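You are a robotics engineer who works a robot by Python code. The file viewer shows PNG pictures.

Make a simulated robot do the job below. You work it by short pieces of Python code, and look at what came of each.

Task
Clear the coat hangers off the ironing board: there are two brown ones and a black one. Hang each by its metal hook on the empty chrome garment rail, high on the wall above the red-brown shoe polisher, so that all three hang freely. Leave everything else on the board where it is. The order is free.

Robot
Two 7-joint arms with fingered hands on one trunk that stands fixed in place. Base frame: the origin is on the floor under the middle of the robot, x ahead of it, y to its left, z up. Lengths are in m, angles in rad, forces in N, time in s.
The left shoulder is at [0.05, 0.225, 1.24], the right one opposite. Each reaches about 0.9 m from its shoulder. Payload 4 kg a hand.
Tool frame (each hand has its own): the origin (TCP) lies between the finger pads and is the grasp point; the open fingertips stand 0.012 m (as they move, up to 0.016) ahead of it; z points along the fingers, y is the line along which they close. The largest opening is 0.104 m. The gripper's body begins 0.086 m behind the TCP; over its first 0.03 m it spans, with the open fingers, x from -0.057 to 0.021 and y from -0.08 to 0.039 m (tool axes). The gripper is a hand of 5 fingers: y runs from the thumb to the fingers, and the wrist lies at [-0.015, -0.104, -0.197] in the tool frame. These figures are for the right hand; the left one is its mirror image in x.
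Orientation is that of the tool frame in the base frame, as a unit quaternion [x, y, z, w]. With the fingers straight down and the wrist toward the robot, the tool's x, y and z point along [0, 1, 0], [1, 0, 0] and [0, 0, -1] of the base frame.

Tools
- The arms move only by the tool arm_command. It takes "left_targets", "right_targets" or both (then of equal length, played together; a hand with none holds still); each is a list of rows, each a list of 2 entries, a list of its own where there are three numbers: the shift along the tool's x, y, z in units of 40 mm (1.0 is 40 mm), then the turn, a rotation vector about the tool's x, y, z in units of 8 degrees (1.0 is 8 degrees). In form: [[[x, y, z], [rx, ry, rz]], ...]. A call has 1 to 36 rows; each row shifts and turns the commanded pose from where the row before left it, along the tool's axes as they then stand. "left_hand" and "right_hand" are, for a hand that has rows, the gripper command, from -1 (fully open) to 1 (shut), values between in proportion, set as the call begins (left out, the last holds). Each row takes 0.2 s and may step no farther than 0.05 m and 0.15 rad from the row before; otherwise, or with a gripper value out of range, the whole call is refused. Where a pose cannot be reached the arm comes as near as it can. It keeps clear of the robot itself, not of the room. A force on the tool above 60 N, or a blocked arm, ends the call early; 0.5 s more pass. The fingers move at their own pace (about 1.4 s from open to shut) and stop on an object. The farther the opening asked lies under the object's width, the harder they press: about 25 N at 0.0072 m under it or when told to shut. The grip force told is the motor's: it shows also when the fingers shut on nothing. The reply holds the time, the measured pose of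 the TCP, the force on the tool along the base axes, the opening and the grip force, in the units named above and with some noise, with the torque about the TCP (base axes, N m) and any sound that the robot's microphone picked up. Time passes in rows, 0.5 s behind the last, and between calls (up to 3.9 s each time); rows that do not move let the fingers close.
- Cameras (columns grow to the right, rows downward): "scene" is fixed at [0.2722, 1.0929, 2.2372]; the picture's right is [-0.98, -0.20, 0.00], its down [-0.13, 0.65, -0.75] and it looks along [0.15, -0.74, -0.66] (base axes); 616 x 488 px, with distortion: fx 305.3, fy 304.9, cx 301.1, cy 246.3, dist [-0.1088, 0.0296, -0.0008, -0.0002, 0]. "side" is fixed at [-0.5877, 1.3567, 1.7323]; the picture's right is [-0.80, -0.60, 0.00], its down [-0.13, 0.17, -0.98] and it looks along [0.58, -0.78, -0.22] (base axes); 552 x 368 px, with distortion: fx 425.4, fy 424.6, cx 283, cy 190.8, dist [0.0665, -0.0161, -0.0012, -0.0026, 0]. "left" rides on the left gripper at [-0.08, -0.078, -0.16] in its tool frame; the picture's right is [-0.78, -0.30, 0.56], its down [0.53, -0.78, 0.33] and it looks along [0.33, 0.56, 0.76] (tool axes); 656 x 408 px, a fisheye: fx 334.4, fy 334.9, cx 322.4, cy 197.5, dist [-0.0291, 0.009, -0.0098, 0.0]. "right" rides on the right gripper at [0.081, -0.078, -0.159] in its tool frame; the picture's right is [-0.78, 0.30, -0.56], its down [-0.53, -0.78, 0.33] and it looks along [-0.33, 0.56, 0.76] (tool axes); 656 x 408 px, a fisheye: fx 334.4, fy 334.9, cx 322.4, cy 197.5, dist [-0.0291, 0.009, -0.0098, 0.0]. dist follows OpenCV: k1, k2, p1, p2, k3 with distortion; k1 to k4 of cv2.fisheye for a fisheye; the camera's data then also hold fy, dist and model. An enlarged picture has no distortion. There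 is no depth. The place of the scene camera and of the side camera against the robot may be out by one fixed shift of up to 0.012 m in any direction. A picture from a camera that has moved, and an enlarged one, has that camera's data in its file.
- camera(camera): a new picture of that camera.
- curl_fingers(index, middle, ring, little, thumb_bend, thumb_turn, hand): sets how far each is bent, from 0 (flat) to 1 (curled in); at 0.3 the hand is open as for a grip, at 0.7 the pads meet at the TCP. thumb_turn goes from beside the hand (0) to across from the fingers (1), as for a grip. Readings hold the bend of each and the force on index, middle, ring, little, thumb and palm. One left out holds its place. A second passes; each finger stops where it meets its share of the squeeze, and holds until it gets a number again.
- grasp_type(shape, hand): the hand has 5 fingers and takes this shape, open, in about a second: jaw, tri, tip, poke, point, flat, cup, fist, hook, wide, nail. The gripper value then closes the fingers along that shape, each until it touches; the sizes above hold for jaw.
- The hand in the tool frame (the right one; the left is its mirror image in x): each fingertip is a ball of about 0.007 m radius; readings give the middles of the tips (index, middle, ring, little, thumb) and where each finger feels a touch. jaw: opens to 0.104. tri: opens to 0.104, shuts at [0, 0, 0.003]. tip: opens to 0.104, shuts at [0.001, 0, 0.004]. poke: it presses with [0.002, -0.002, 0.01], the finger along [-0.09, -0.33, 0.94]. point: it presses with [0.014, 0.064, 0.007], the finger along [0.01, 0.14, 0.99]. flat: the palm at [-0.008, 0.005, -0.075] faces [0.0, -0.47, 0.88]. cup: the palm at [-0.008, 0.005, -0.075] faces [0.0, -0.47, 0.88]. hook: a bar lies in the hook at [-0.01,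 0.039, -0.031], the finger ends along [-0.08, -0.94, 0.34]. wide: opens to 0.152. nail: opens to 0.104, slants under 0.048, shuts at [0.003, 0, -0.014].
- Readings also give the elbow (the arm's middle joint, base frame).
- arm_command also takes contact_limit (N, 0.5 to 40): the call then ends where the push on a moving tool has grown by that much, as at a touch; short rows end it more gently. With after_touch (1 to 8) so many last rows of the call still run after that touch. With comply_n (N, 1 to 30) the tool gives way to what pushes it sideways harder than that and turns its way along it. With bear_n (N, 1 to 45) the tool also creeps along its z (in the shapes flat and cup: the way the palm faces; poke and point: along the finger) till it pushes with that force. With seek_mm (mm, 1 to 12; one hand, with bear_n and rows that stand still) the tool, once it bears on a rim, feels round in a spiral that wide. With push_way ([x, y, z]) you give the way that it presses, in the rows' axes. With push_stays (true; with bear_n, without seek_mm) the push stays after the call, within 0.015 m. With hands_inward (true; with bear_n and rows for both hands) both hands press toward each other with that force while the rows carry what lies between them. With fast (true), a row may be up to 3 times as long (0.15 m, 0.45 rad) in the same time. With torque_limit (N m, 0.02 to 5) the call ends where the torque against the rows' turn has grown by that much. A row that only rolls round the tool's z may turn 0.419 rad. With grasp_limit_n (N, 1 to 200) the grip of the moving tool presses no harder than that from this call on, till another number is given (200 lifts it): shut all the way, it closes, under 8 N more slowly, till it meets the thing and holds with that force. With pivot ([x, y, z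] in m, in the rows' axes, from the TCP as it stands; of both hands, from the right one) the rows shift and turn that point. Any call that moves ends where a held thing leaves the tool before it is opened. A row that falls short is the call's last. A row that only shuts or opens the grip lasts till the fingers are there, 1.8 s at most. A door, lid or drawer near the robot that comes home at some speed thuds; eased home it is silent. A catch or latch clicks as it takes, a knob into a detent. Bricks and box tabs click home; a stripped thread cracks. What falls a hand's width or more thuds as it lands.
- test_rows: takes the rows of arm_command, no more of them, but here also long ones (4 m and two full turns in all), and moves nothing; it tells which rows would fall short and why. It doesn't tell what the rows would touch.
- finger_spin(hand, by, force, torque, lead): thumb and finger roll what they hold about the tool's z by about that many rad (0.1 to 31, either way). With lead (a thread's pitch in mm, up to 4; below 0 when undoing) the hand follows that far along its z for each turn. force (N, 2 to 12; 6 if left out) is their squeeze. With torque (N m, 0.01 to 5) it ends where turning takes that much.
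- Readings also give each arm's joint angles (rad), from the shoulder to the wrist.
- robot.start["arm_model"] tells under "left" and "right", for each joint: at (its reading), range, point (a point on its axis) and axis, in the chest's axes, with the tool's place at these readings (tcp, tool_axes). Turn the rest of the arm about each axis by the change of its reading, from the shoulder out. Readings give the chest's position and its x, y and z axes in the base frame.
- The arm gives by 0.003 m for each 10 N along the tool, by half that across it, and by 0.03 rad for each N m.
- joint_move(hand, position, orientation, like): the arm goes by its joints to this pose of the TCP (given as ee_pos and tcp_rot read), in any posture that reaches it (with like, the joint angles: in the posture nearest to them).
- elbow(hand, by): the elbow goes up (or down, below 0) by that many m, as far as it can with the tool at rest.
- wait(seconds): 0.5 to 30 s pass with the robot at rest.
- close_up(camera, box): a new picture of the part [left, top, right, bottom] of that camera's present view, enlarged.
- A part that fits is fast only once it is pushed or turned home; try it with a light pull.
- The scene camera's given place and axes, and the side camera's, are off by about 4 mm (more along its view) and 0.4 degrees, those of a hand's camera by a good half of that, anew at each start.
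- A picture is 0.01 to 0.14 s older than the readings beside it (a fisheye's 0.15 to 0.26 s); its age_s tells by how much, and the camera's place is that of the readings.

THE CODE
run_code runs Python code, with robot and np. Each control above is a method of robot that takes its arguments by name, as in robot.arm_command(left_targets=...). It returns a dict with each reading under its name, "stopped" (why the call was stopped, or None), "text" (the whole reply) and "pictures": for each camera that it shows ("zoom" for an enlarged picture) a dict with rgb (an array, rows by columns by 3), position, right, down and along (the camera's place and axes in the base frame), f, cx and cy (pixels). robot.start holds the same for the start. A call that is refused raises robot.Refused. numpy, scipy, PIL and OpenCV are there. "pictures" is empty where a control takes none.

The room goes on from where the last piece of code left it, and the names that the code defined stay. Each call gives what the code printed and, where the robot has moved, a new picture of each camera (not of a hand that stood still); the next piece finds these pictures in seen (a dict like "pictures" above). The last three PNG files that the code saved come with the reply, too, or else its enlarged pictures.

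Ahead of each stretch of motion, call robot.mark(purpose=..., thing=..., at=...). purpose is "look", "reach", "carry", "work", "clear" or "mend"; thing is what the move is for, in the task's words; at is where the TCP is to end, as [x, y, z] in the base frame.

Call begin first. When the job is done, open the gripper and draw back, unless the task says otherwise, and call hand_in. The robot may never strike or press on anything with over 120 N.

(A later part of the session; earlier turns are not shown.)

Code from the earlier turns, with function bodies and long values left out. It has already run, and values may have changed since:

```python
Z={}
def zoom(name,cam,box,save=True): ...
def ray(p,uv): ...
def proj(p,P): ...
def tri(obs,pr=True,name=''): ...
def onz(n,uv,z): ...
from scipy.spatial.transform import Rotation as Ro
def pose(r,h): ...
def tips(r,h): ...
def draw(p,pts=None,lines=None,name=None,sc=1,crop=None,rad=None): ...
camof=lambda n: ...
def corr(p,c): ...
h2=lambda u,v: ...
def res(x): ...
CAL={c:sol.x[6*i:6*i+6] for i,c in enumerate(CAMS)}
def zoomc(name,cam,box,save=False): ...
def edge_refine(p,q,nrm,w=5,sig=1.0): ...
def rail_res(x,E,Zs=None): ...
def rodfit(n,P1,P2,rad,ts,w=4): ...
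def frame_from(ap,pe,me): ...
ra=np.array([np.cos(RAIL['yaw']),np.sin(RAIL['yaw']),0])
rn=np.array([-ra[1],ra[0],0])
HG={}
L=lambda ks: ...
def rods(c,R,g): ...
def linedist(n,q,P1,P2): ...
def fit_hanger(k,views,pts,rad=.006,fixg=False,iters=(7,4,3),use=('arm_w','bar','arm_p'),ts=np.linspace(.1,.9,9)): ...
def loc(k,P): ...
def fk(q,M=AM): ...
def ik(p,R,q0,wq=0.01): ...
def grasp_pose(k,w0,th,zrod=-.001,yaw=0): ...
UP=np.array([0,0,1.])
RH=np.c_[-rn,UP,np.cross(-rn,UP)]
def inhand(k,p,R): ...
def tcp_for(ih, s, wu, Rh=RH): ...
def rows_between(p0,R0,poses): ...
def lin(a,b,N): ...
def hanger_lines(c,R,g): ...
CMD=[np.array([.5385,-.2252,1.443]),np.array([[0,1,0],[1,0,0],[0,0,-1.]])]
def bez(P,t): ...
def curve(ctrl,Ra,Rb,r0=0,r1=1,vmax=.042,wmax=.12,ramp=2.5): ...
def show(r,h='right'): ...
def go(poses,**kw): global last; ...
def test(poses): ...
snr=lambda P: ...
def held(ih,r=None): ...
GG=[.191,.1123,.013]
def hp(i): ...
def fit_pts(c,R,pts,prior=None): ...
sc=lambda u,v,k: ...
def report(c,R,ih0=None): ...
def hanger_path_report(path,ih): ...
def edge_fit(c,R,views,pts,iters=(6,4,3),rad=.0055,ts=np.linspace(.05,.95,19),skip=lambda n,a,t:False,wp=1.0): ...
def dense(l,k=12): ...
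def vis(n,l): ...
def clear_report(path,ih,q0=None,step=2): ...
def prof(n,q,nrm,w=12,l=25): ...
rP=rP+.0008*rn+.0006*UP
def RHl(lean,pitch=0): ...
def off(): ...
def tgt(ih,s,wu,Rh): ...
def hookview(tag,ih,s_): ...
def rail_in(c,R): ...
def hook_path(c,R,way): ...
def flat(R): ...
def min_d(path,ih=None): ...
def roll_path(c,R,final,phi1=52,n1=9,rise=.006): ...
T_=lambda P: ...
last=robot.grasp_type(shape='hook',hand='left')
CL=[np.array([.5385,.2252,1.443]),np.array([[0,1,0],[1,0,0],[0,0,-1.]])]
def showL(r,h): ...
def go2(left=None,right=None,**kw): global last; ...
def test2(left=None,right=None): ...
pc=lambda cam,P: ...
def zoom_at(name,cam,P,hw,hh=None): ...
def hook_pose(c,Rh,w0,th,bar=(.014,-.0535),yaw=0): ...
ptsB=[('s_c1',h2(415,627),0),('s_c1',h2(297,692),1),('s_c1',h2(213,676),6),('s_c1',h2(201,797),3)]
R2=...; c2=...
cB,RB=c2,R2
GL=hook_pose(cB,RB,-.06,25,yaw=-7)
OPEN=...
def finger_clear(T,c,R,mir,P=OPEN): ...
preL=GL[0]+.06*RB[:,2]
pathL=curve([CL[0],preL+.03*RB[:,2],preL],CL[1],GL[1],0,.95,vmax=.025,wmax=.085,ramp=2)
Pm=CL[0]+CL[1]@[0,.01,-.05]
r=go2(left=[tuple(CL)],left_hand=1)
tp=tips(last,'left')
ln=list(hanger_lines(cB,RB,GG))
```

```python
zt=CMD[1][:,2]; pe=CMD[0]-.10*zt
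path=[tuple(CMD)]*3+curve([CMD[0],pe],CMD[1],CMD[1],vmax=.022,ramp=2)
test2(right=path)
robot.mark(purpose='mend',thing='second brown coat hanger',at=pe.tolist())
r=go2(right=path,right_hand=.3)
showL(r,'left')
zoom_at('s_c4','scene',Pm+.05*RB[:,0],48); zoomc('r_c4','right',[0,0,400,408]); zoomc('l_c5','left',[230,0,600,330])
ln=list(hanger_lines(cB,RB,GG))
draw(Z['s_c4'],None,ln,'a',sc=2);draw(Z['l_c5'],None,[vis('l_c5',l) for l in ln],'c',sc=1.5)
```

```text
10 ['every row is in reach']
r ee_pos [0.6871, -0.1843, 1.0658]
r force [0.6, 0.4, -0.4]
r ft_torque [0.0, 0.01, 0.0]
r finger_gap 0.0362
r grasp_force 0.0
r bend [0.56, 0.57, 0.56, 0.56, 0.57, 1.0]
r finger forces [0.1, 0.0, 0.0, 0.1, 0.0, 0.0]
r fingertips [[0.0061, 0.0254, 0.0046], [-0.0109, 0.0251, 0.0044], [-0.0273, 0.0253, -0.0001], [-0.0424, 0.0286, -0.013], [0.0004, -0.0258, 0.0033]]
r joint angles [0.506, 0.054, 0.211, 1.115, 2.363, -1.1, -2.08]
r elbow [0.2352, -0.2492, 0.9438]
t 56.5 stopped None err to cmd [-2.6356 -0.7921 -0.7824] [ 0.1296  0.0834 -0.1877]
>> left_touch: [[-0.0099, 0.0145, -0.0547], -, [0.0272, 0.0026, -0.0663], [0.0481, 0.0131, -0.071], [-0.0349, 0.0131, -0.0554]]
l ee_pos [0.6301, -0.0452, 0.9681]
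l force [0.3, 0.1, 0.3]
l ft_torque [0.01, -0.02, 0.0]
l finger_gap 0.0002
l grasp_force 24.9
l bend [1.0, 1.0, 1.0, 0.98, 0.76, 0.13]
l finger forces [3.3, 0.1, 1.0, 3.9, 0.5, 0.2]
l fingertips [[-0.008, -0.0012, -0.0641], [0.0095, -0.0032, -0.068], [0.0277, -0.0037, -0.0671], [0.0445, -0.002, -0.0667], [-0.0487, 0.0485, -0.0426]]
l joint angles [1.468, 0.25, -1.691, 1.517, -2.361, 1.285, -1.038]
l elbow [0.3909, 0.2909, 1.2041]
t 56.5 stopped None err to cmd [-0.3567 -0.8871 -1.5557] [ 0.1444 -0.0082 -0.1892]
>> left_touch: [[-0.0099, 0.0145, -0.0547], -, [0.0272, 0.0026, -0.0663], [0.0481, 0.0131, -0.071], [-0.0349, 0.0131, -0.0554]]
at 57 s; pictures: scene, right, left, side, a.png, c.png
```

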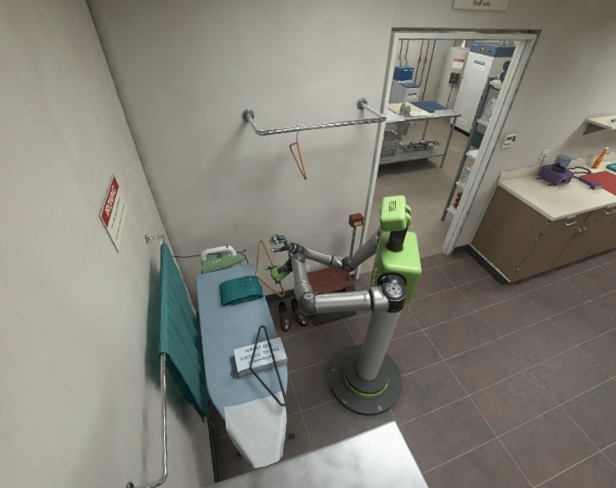

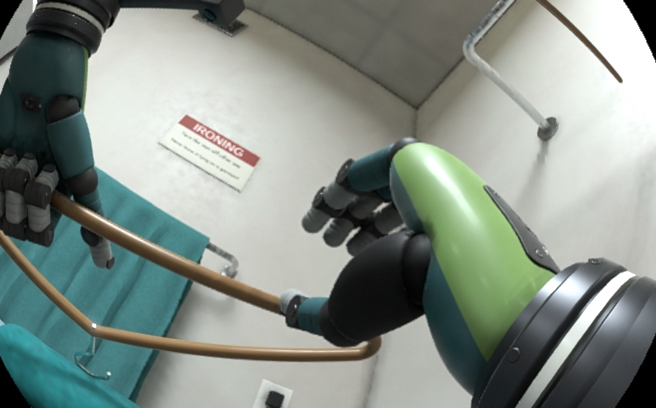

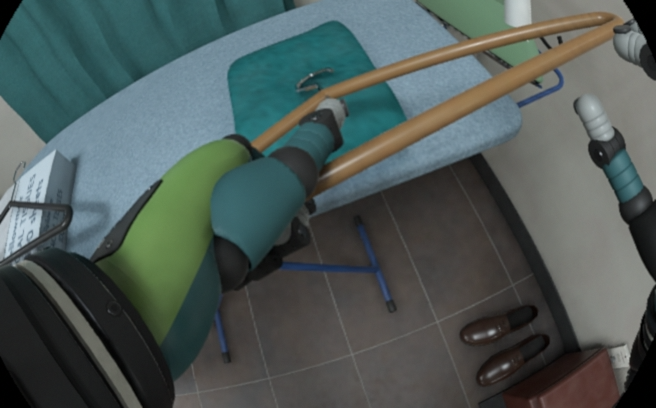

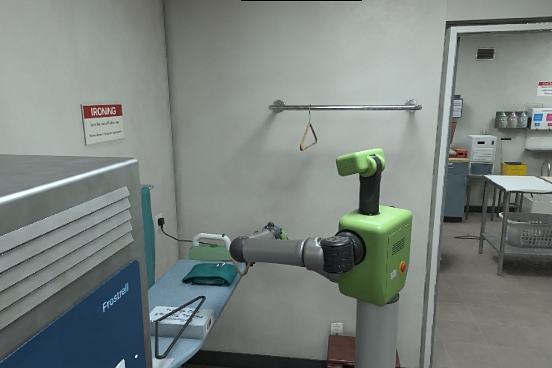

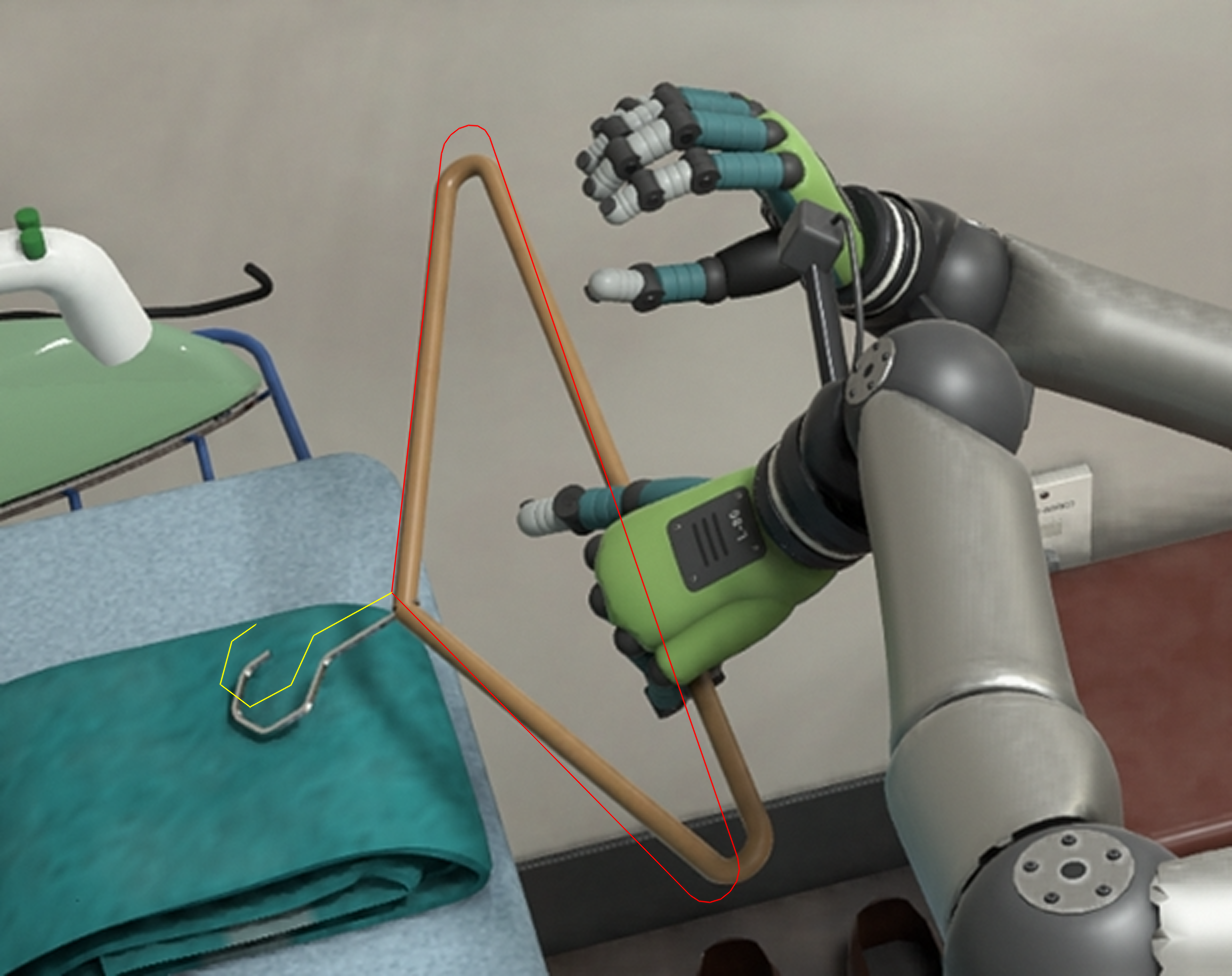

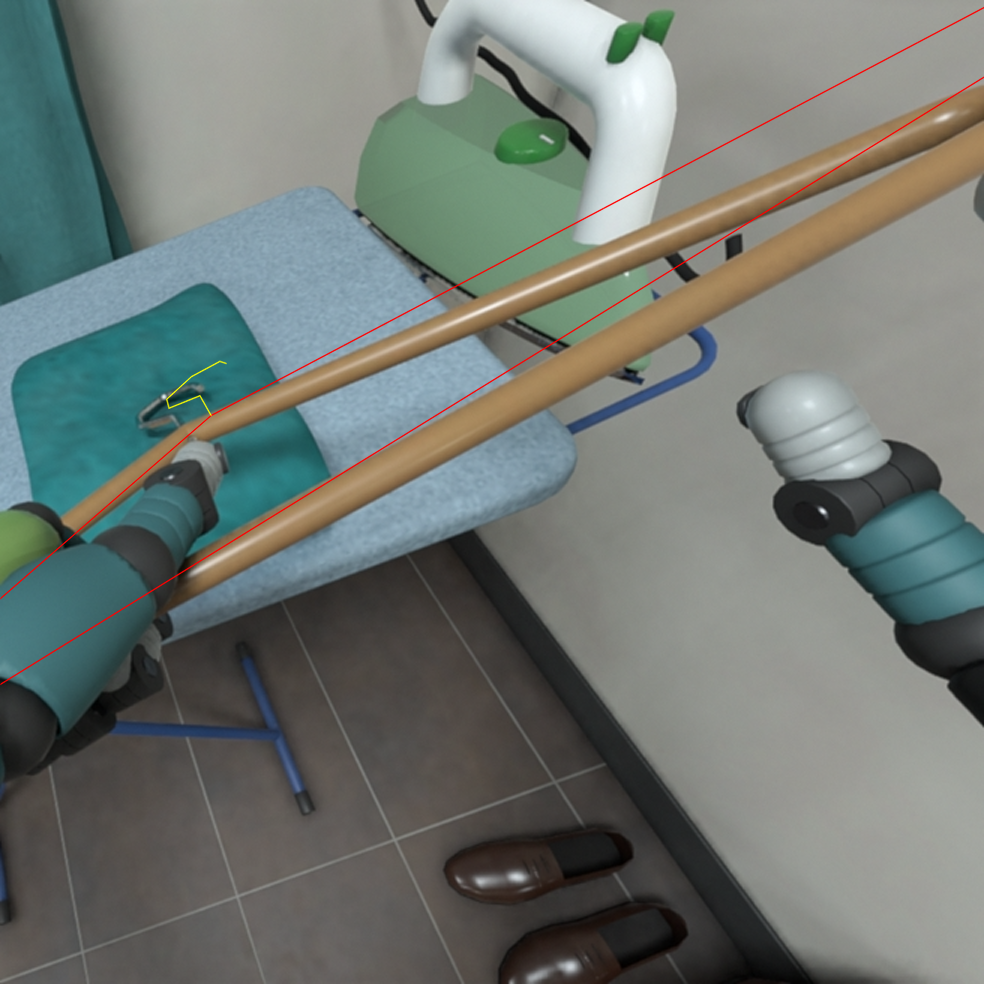

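```python
last=robot.grasp_type(shape='hook',hand='right'); showL(last,'right'); print(last['left_finger forces'])
zoom_at('s_c5','scene',Pm+.05*RB[:,0],48); zoomc('r_c5','right',[30,160,400,408]); zoomc('l_c6','left',[240,0,640,260])
pts=[('s_c5',h2(405,609),0),('s_c5',h2(326,662),1),('s_c5',h2(269,653),6),('s_c5',h2(261,732),3),('s_c5',h2(467,163),'m'),('s_c5',h2(738,873),'p'),('l_c5',sc(195,431,1.5),0),('l_c5',sc(200,388,1.5),6)]
Z['r_full']=corr(seen['right'],CAL['right']); Z['l_full']=corr(seen['left'],CAL['left'])
pts+=[('r_full',(92,331),0),('r_full',(108,375),6),('r_full',(376,345),'m'),('l_full',(617,20),'m')]
c,R=fit_pts(cB,RB,pts)
c,R=edge_fit(c,R,['s_c5','r_c5','l_c6'],pts,iters=(6,4,3),skip=lambda n,a,t:(a=='bar' and t<.55) or (a=='arm_p' and n!='s_c5'))
print((c-cB)@RB,np.degrees(Ro.from_matrix(RB.T@R).as_rotvec())); cB,RB=c,R
pL,RL_=pose(last,'left'); print('in left tool',RL_.T@(c-pL),'\n',(RL_.T@R).T); print(snr(c),(R.T@np.c_[ra,rn,UP]).round(3))
ln=list(hanger_lines(cB,RB,GG))
draw(Z['s_c5'],None,ln,'a',sc=1.5);draw(Z['l_c6'],None,[vis('l_c6',l) for l in ln],'c',sc=1.5);draw(Z['r_c5'],None,[vis('r_c5',l) for l in ln],'b',sc=1.5)
```

```text
r ee_pos [0.6873, -0.1839, 1.0658]
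r force [0.7, -0.1, -0.1]
r ft_torque [0.02, 0.02, -0.01]
r finger_gap 0.04
r grasp_force 0.1
r bend [0.58, 0.51, 0.54, 0.62, 0.76, 0.14]
r finger forces [0.0, 0.1, 0.1, 0.0, 0.0, 0.1]
r fingertips [[0.0082, 0.034, -0.0163], [-0.0102, 0.0376, -0.009], [-0.0289, 0.0349, -0.0126], [-0.0481, 0.0249, -0.0277], [0.0491, 0.0498, -0.0434]]
r joint angles [0.506, 0.052, 0.211, 1.114, 2.363, -1.1, -2.08]
r elbow [0.2352, -0.2492, 0.9438]
t 58.1 stopped None err to cmd [-2.4356 -0.3921 -0.7824] [ 0.1993  0.2294 -0.1814]
>> left_touch: [[-0.0075, 0.0028, -0.0593], [0.0108, 0.003, -0.0641], [0.0283, 0.0118, -0.064], [0.0438, 0.0017, -0.0678], -]
[3.0, 0.4, 1.4, 3.8, 0.3, 0.5]
pt rms 1.05
edges 200 med 0.28
[-0.0015 -0.0043 -0.0029] [0.0222 6.2797 4.2969]
in left tool [-0.0576  0.0099 -0.0475] 
 [[-0.9689  0.0258  0.246 ]
 [ 0.1273  0.9049  0.4062]
 [-0.2121  0.4249 -0.88  ]]
[[0.3385 0.2732 1.0334]] [[ 0.049 -0.989  0.141]
 [ 0.881 -0.023 -0.472]
 [ 0.47   0.147  0.87 ]]
at 58 s; pictures: scene, right, side, a.png, c.png, b.png
```

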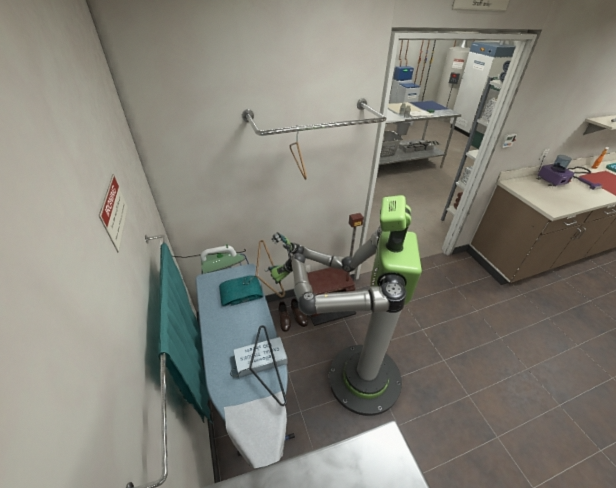

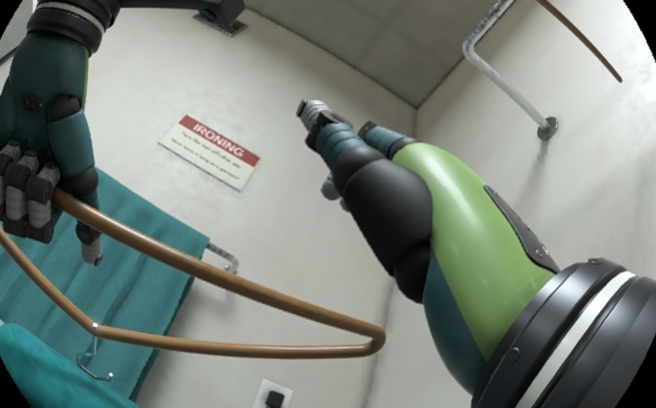

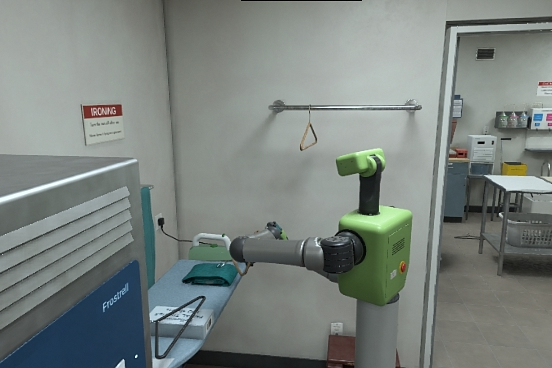

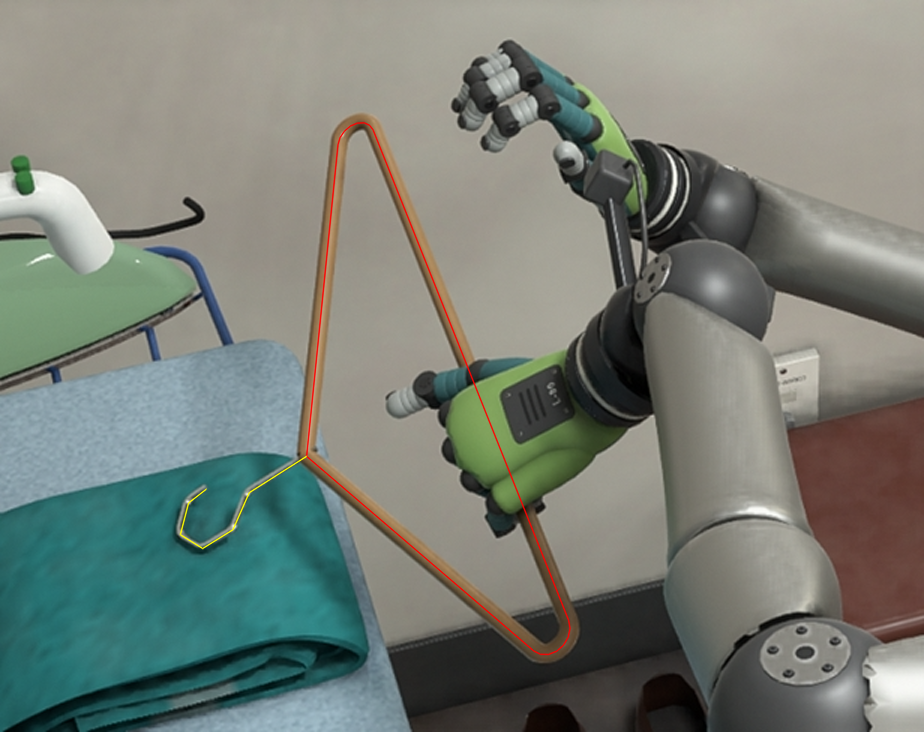

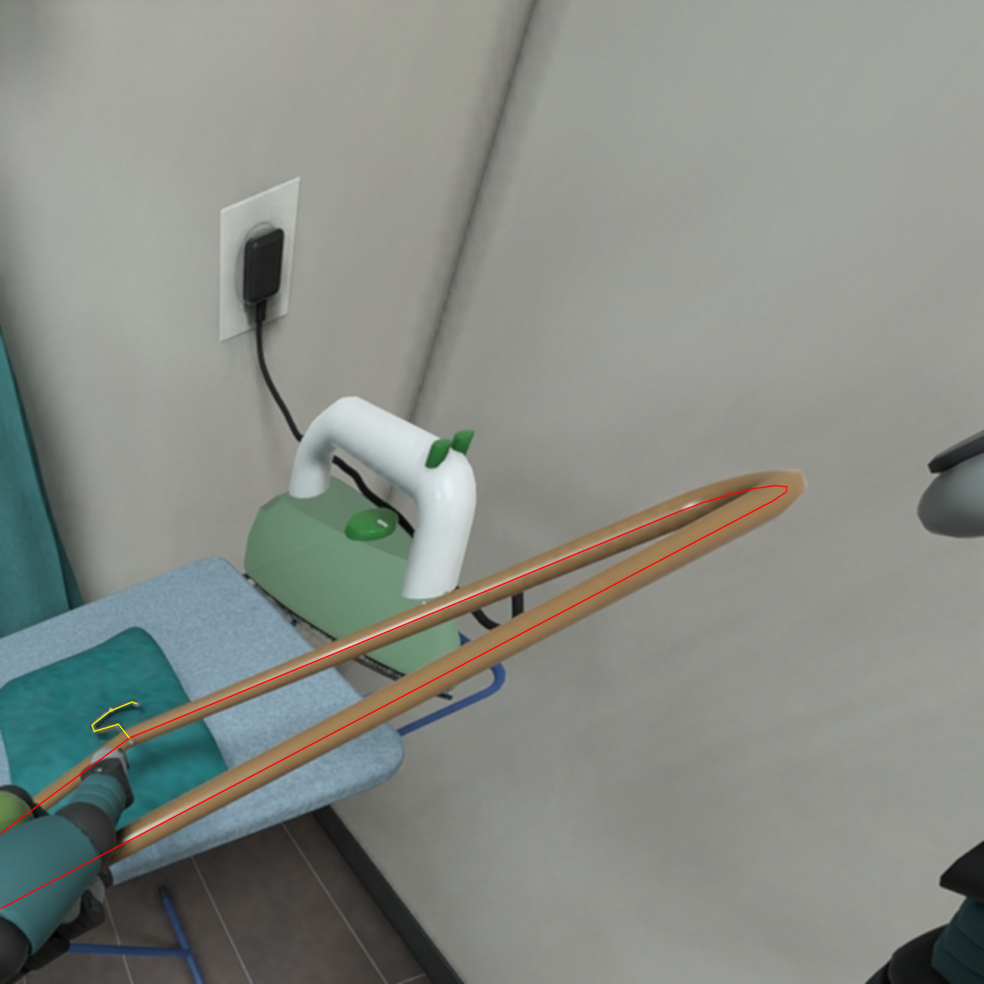

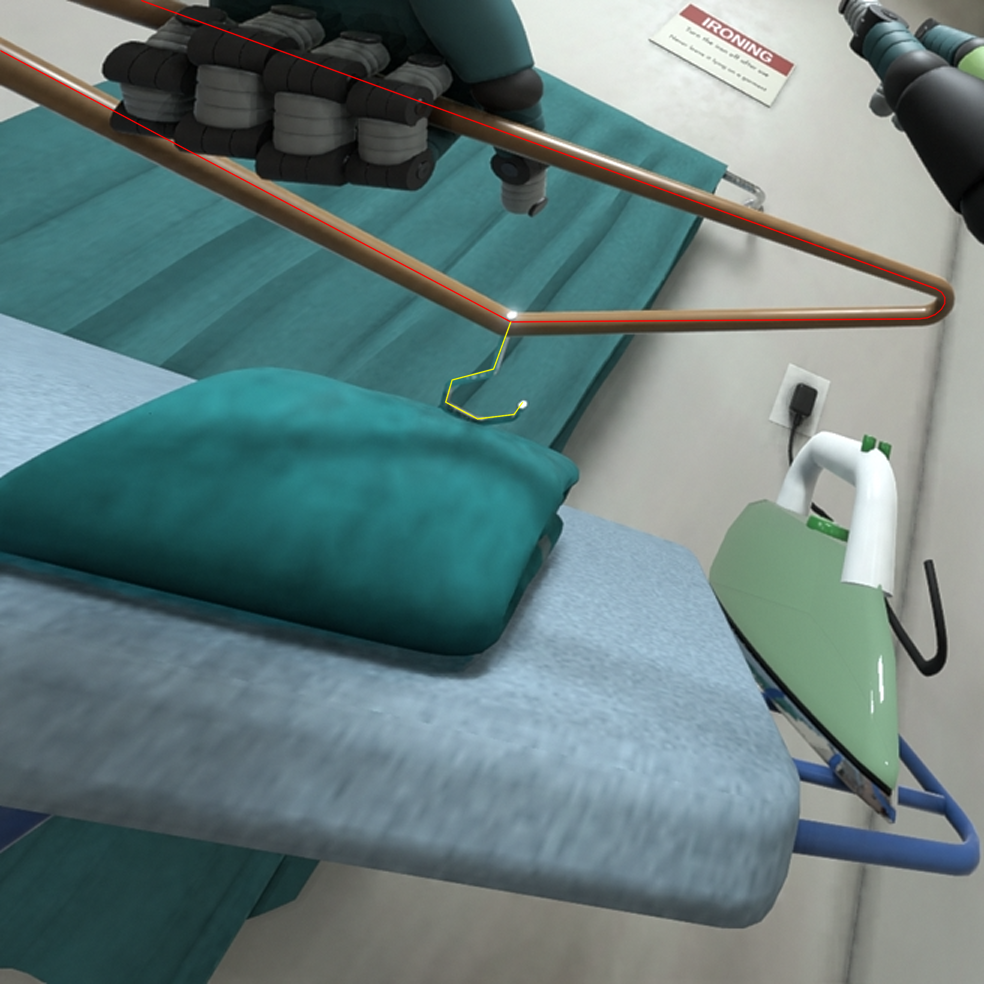

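```python
OPEN=np.array([[.008,.034,-.016],[-.010,.038,-.009],[-.028,.034,-.013],[-.048,.025,-.028],[.008,.050,-.022],[-.009,.056,-.014],[-.03,.05,-.02],[-.055,.036,-.0355],[.01,.063,-.043],[-.009,.066,-.037],[-.033,.059,-.042],[-.057,.043,-.055],[.049,.049,-.044],[.043,.034,-.054],[.04,.02,-.0635],[.037,.006,-.073]])
BODY=[([.049,.049,-.044],.008),([.043,.034,-.054],.009),([.037,.006,-.073],.011),([.025,-.008,-.085],.015),([.081,-.078,-.159],.022),([.05,-.078,-.16],.012),([-.015,-.104,-.197],.048),([-.015,-.07,-.15],.04),([-.012,-.02,-.105],.035)]
def hands_gap(TR_,TL_):
    g=[(np.linalg.norm(TR_[0]+TR_[1]@a-TL_[0]-TL_[1]@(np.array(b)*[-1,1,1]))-ra_-rb_,i,j) for i,(a,ra_) in enumerate(BODY) for j,(b,rb_) in enumerate(BODY)]
    m=min(g); return round(float(m[0]),3),m[1],m[2]
GR=hook_pose(cB,RB,.072,70,(.0125,-.0565),10)
u_,n_=RB[:,1],RB[:,2]
print(finger_clear(GR,cB,RB,1),hands_gap(GR,CL),(CMD[0]+CMD[1]@[0,.0125,-.0565]-cB)@RB)
preR=GR[0]+.028*n_-.035*u_+.004*RB[:,0]
pathR=curve([CMD[0],(CMD[0]+preR)/2+.01*n_,preR],CMD[1],GR[1],0,1,vmax=.02,wmax=.1,ramp=2)
pathR2=curve([preR,GR[0]+.024*n_-.008*u_,GR[0]],GR[1],GR[1],vmax=.01,ramp=1.5)
for T in pathR+pathR2: print(finger_clear(T,cB,RB,1).min(),hands_gap(T,CL),((T[0]+T[1]@[0,.0125,-.0565]-cB)@RB).round(3))
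test2(right=pathR+pathR2)
```

```text
[27. 11.  7.  8. 34. 21. 15. 10. 39. 44. 35. 20. 24. 10. 11.] (0.025, 0, 1) [ 0.1241 -0.0909 -0.0248]
53.0 (0.071, 0, 4) [ 0.121 -0.088 -0.023]
47.0 (0.065, 0, 4) [ 0.116 -0.084 -0.018]
41.0 (0.06, 0, 4) [ 0.111 -0.08  -0.011]
37.0 (0.057, 0, 4) [ 0.107 -0.077 -0.005]
33.0 (0.056, 0, 4) [ 0.104 -0.074  0.001]
29.0 (0.056, 0, 4) [ 0.101 -0.07   0.007]
26.0 (0.058, 0, 4) [ 0.097 -0.065  0.013]
23.0 (0.061, 1, 4) [ 0.094 -0.06   0.018]
20.0 (0.061, 2, 4) [ 0.09  -0.054  0.023]
17.0 (0.059, 2, 4) [ 0.085 -0.046  0.027]
16.0 (0.053, 0, 2) [ 0.079 -0.038  0.029]
15.0 (0.049, 0, 2) [ 0.076 -0.035  0.028]
15.0 (0.048, 0, 2) [ 0.076 -0.032  0.028]
16.0 (0.046, 0, 2) [ 0.074 -0.024  0.025]
18.0 (0.043, 0, 1) [ 0.073 -0.017  0.022]
21.0 (0.037, 0, 1) [ 0.073 -0.01   0.017]
14.0 (0.031, 0, 1) [ 0.072 -0.005  0.01 ]
8.0 (0.026, 0, 1) [ 0.072 -0.001  0.003]
7.0 (0.025, 0, 1) [ 0.072 -0.    -0.   ]
19 ['every row is in reach']
at 58 s; pictures: scene, side
```

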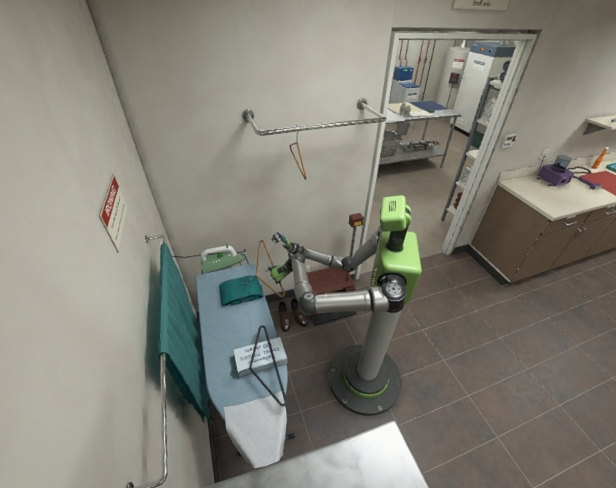

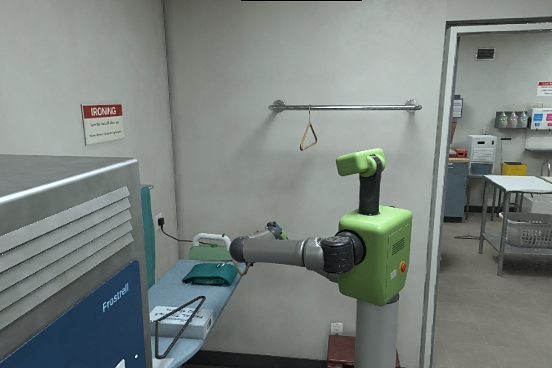

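```python
ih_=(GR[1].T@(cB-GR[0]),GR[1].T@RB)
Rup=RH@ih_[1].T
Hh=tcp_for(ih_,-.06,(0,.186)); mid=(rP*[1,1,0]+.15*ra+.12*rn+1.2*UP,Rup)
txt=robot.test_rows(right_targets=rows_between(CMD[0],CMD[1],[pathR[-1],GR,mid,(Hh[0]-.25*UP+.06*rn,Rup),Hh]))['text'].split('\n')[0]; print(txt)
if txt.startswith('every'):
    robot.mark(purpose='mend',thing='second brown coat hanger',at=GR[0].tolist())
    r=go2(right=pathR)
    r=go2(right=pathR2,contact_limit=3); print(r['left_finger forces'],r['left_force'])
    zoom_at('s_c6','scene',Pm+.05*RB[:,0],48); zoomc('r_c6','right',[130,40,460,370]); zoomc('l_c7','left',[280,0,620,300])
    ln=list(hanger_lines(cB,RB,GG)); tp=tips(last,'right')
    draw(Z['s_c6'],tp,ln,'a',sc=1.5,rad=.007);draw(Z['l_c7'],tp,[vis('l_c7',l) for l in ln],'c',sc=1.5,rad=.007)
```

```text
every row is in reach
r ee_pos [0.7044, -0.119, 1.0338]
r force [0.0, 0.2, 0.5]
r ft_torque [-0.01, 0.01, -0.02]
r finger_gap 0.04
r grasp_force 0.0
r bend [0.59, 0.52, 0.58, 0.67, 0.78, 0.13]
r finger forces [0.0, 0.1, 0.1, 0.0, 0.0, 0.0]
r fingertips [[0.0078, 0.0328, -0.0168], [-0.0107, 0.037, -0.01], [-0.0278, 0.0308, -0.0164], [-0.0475, 0.0214, -0.0318], [0.0494, 0.0477, -0.042]]
r joint angles [0.817, 0.648, -0.768, 1.543, 1.171, -0.445, -0.209]
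r elbow [0.2702, -0.424, 1.0522]
t 61.0 stopped None err to cmd [ 1.3039  1.4102 -0.3963] [ 0.0426  0.217  -0.1133]
>> left_touch: [[-0.0071, 0.0027, -0.0593], [0.0113, 0.002, -0.0646], [0.028, 0.0121, -0.0641], [0.0427, 0.0011, -0.0693], -]
r ee_pos [0.718, -0.1136, 0.9905]
r force [0.3, 0.7, -0.2]
r ft_torque [-0.03, 0.02, -0.02]
r finger_gap 0.04
r grasp_force 0.0
r bend [0.59, 0.52, 0.58, 0.67, 0.78, 0.13]
r finger forces [0.0, 0.0, 0.0, 0.0, 0.0, 0.0]
r fingertips [[0.0078, 0.0328, -0.0168], [-0.0107, 0.037, -0.01], [-0.0278, 0.0308, -0.0164], [-0.0475, 0.0214, -0.0318], [0.0494, 0.0477, -0.042]]
r joint angles [0.806, 0.599, -0.813, 1.422, 1.295, -0.363, -0.382]
r elbow [0.2754, -0.4114, 1.0426]
t 63.5 stopped None err to cmd [-0.8652 -0.8161 -2.2455] [ 0.0426  0.217  -0.1133]
>> left_touch: [[-0.0074, 0.0032, -0.0595], [0.0117, 0.0013, -0.0657], [0.0283, 0.0121, -0.0641], [0.043, 0.0006, -0.0685], -]
[3.1, 1.1, 4.2, 3.4, 0.0, 1.5] [-0.3, 0.0, -0.4]
at 63 s; pictures: scene, right, side, a.png, c.png
```

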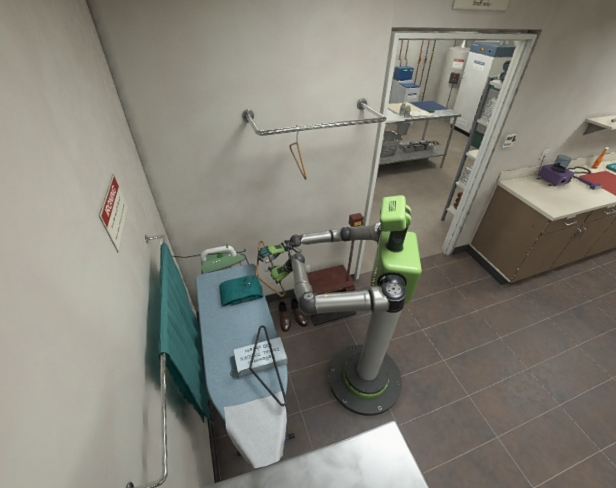

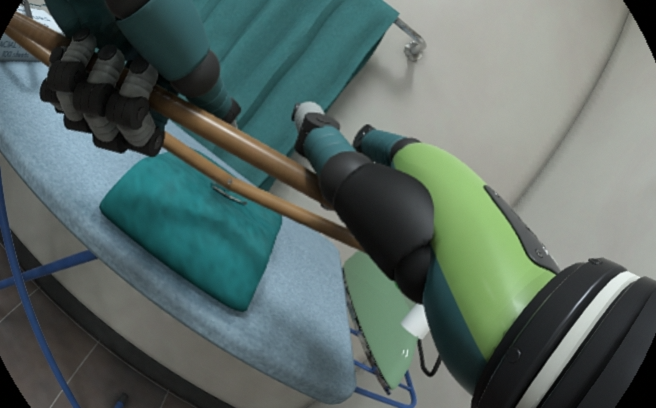

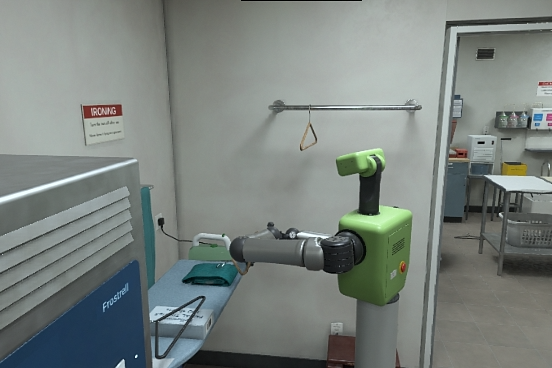

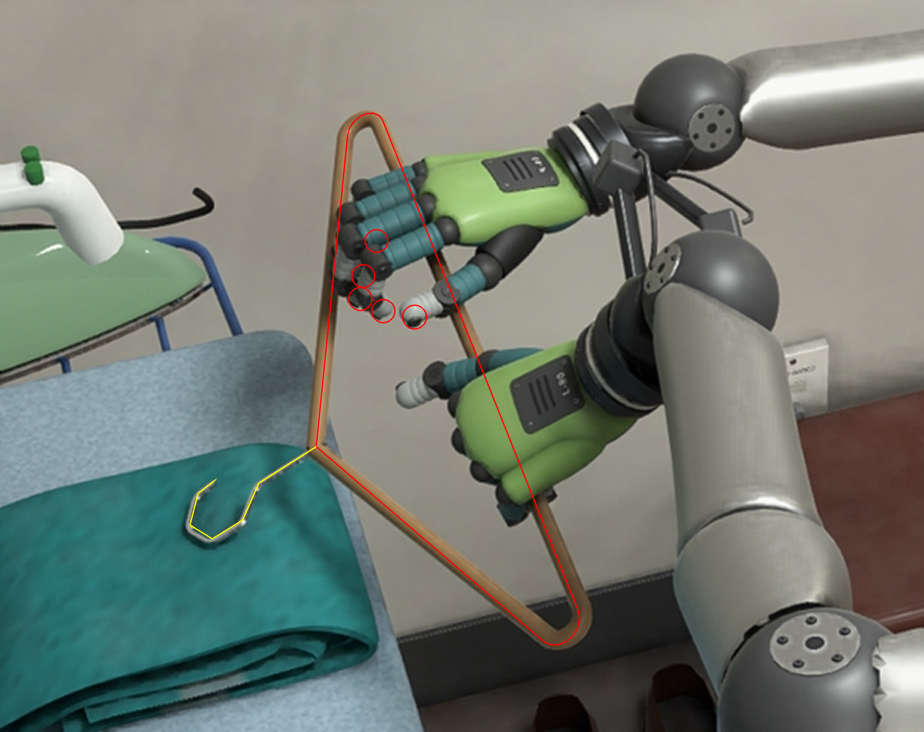

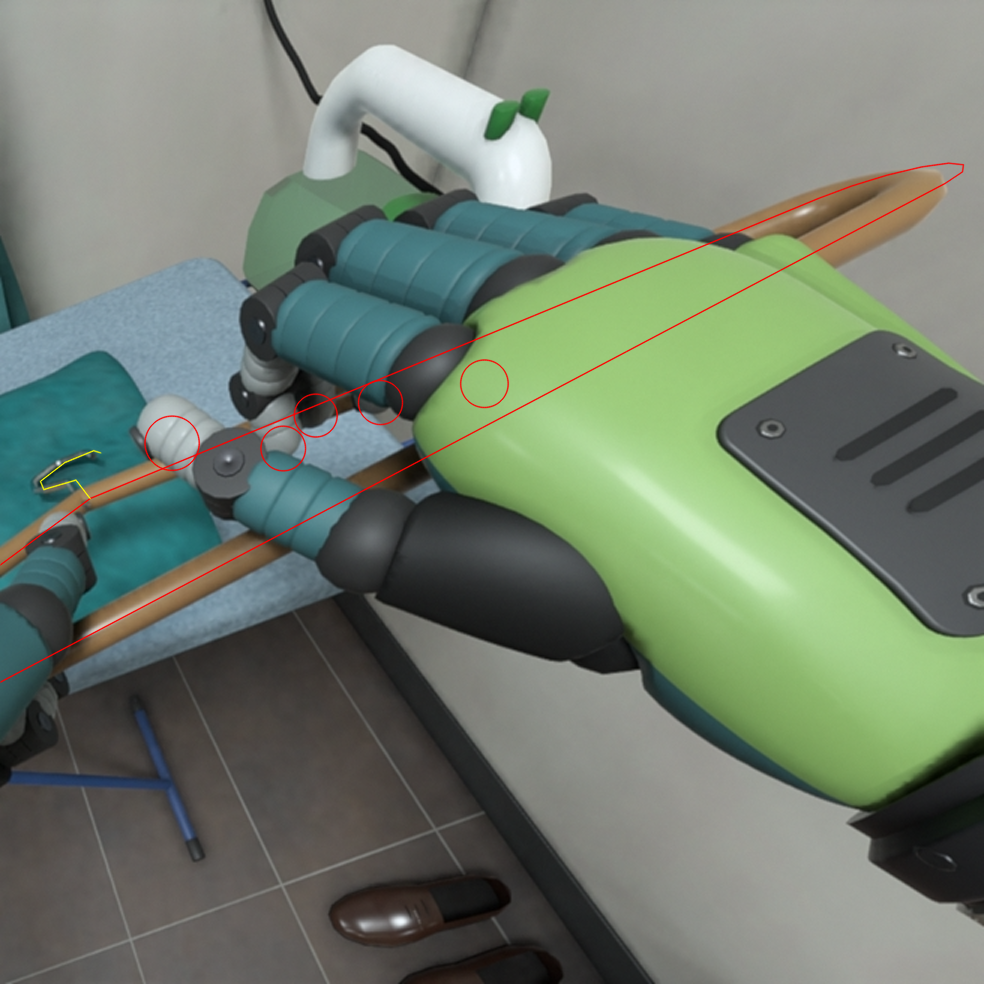

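```python
r=go2(right=[tuple(CMD)]*12,right_hand=1); print(r['left_finger forces'],r['left_force'])
zoom_at('s_c7','scene',Pm+.05*RB[:,0],48); zoomc('l_c8','left',[280,0,620,300])
ln=list(hanger_lines(cB,RB,GG)); tp=tips(last,'right')
draw(Z['s_c7'],tp,ln,'a',sc=1.5,rad=.007);draw(Z['l_c8'],tp,[vis('l_c8',l) for l in ln],'c',sc=1.5,rad=.007)
```

```text
r ee_pos [0.717, -0.1133, 0.992]
r force [0.6, 1.0, -0.4]
r ft_torque [-0.02, -0.01, 0.17]
r finger_gap 0.0004
r grasp_force 24.8
r bend [1.0, 1.0, 1.0, 0.96, 0.78, 0.13]
r finger forces [0.9, 2.0, 1.0, 5.3, 1.5, 0.0]
r fingertips [[0.008, -0.0011, -0.0586], [-0.0101, 0.0004, -0.0604], [-0.0268, -0.0007, -0.0627], [-0.0438, -0.0007, -0.0632], [0.0492, 0.0497, -0.0419]]
r joint angles [0.808, 0.599, -0.815, 1.421, 1.309, -0.363, -0.396]
r elbow [0.2754, -0.4114, 1.0426]
t 67.2 stopped None err to cmd [-1.8652 -0.5161 -0.7455] [-0.0869  0.3851  0.3239]
>> left_touch: [[-0.0068, 0.0021, -0.0599], [0.0111, 0.0015, -0.0644], [0.0277, 0.0109, -0.0638], [0.0475, 0.0121, -0.0716], -]
>> right_touch: [[0.0068, 0.005, -0.0552], [-0.0097, 0.0047, -0.0592], [-0.0269, 0.0035, -0.0619], [-0.048, 0.0141, -0.065], [0.0371, 0.0141, -0.0531]]
[4.1, 1.9, 3.7, 3.7, 0.1, 2.1] [-1.0, -1.0, -0.6]
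at 67 s; pictures: scene, right, side, a.png, c.png
```

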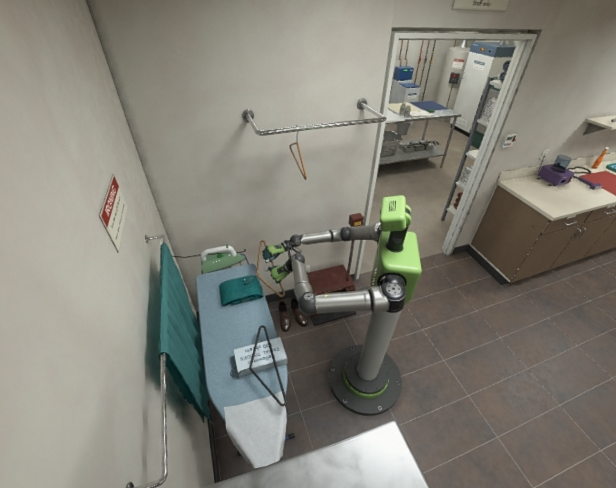

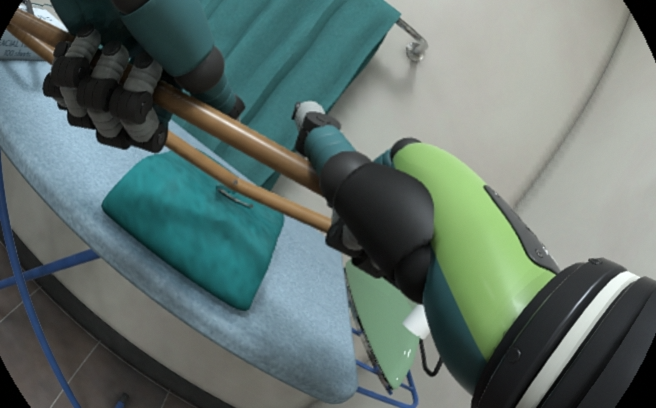

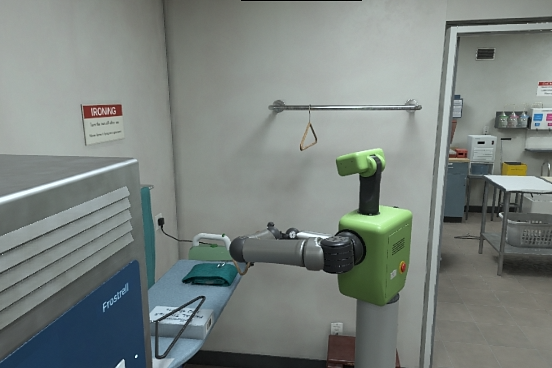

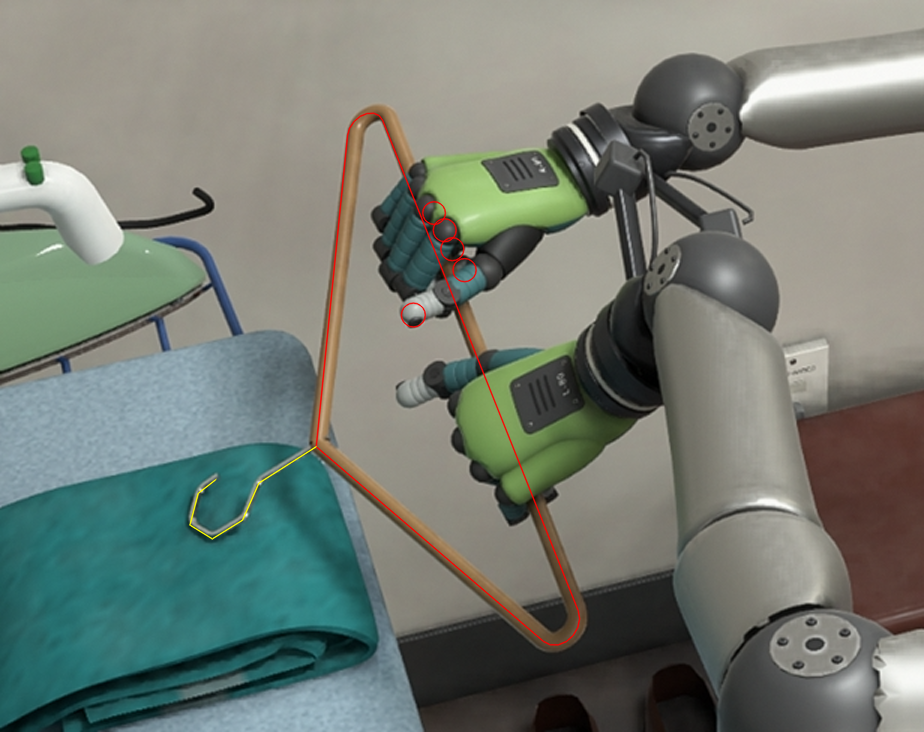

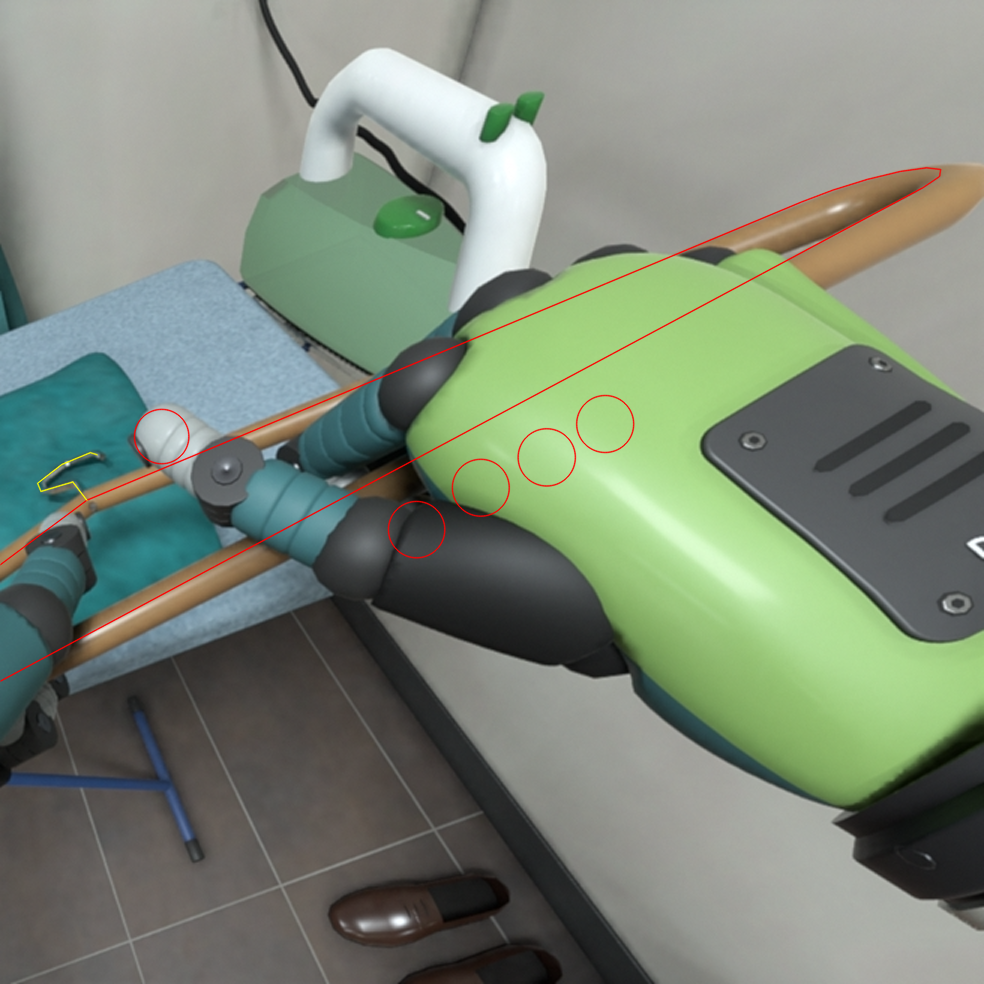

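```python
HG['C'][1]=flat(HG['C'][1])
GC=hook_pose(HG['C'][0],HG['C'][1],-.06,27,(.0135,-.054),-10)
preC=GC[0]+.075*UP
p1=CL[0]+.07*RB[:,2]+.004*RB[:,1]
path=[tuple(CL)]*6+curve([CL[0],p1,p1+.05*RB[:,2],(p1+preC)/2+.08*UP,preC+.06*UP,preC],CL[1],GC[1],.25,.95,vmax=.038,wmax=.1,ramp=3)
test2(left=path); print([finger_clear(T,cB,RB,-1).min() for T in path[5:16]],[hands_gap(CMD,T)[0] for T in path[5:16]])
print(snr(np.array([p for p,_ in path[5:]])).round(2).tolist())
```

```text
27 ['every row is in reach']
[np.float64(2.0), np.float64(2.0), np.float64(3.0), np.float64(16.0), np.float64(33.0), np.float64(52.0), np.float64(71.0), np.float64(88.0), np.float64(104.0), np.float64(119.0), np.float64(136.0)] [0.025, 0.023, 0.022, 0.041, 0.075, 0.109, 0.141, 0.172, 0.202, 0.233, 0.263]
[[0.33, 0.31, 0.97], [0.33, 0.31, 0.97], [0.34, 0.31, 0.99], [0.35, 0.33, 1.01], [0.37, 0.35, 1.03], [0.38, 0.38, 1.04], [0.39, 0.42, 1.05], [0.4, 0.45, 1.05], [0.41, 0.48, 1.05], [0.41, 0.51, 1.05], [0.42, 0.55, 1.05], [0.43, 0.58, 1.05], [0.43, 0.61, 1.05], [0.44, 0.64, 1.04], [0.45, 0.67, 1.04], [0.45, 0.71, 1.03], [0.46, 0.74, 1.02], [0.47, 0.77, 1.01], [0.47, 0.8, 1.0], [0.48, 0.83, 0.98], [0.48, 0.84, 0.97], [0.48, 0.84, 0.96]]
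at 67 s; pictures: scene, side
```

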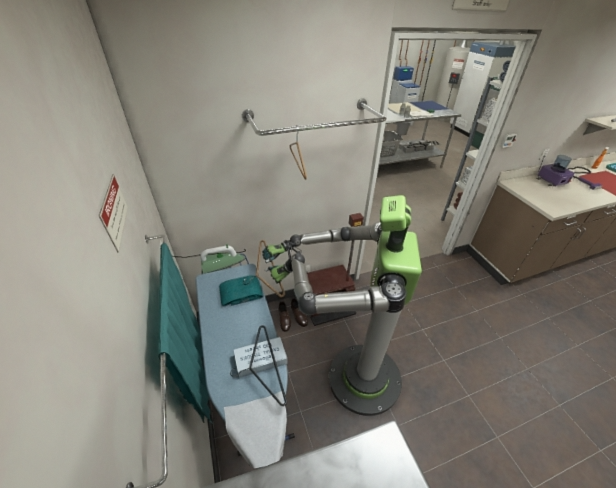

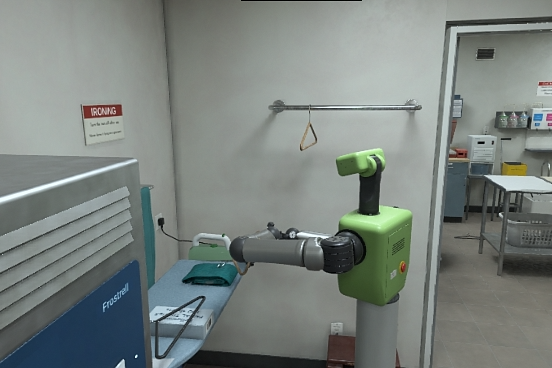

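```python
for du in (-.006,0,.006):
  for dw in (0,.006):
    print(du,dw,[(int(finger_clear((CL[0]+d*RB[:,2]+du*RB[:,1]+dw*RB[:,0],CL[1]),cB,RB,-1).min()),int(finger_clear((CL[0]+d*RB[:,2]+du*RB[:,1]+dw*RB[:,0],CL[1]),cB,RB,-1).argmin())) for d in (0,.005,.01,.02,.03,.04,.05)])
```

```text
-0.006 0 [(8, 10), (8, 10), (9, 10), (11, 6), (11, 6), (15, 6), (22, 3)]
-0.006 0.006 [(9, 13), (10, 10), (11, 10), (13, 6), (14, 6), (17, 6), (22, 3)]
0 0 [(2, 10), (2, 10), (4, 10), (6, 6), (6, 6), (11, 6), (19, 6)]
0 0.006 [(4, 10), (5, 10), (6, 10), (8, 6), (8, 6), (13, 6), (20, 6)]
0.006 0 [(-3, 10), (-3, 10), (0, 10), (0, 6), (1, 6), (7, 6), (16, 2)]
0.006 0.006 [(-1, 10), (-1, 10), (2, 10), (3, 6), (3, 6), (9, 6), (17, 6)]
at 67 s; pictures: none, as the robot has not moved
```

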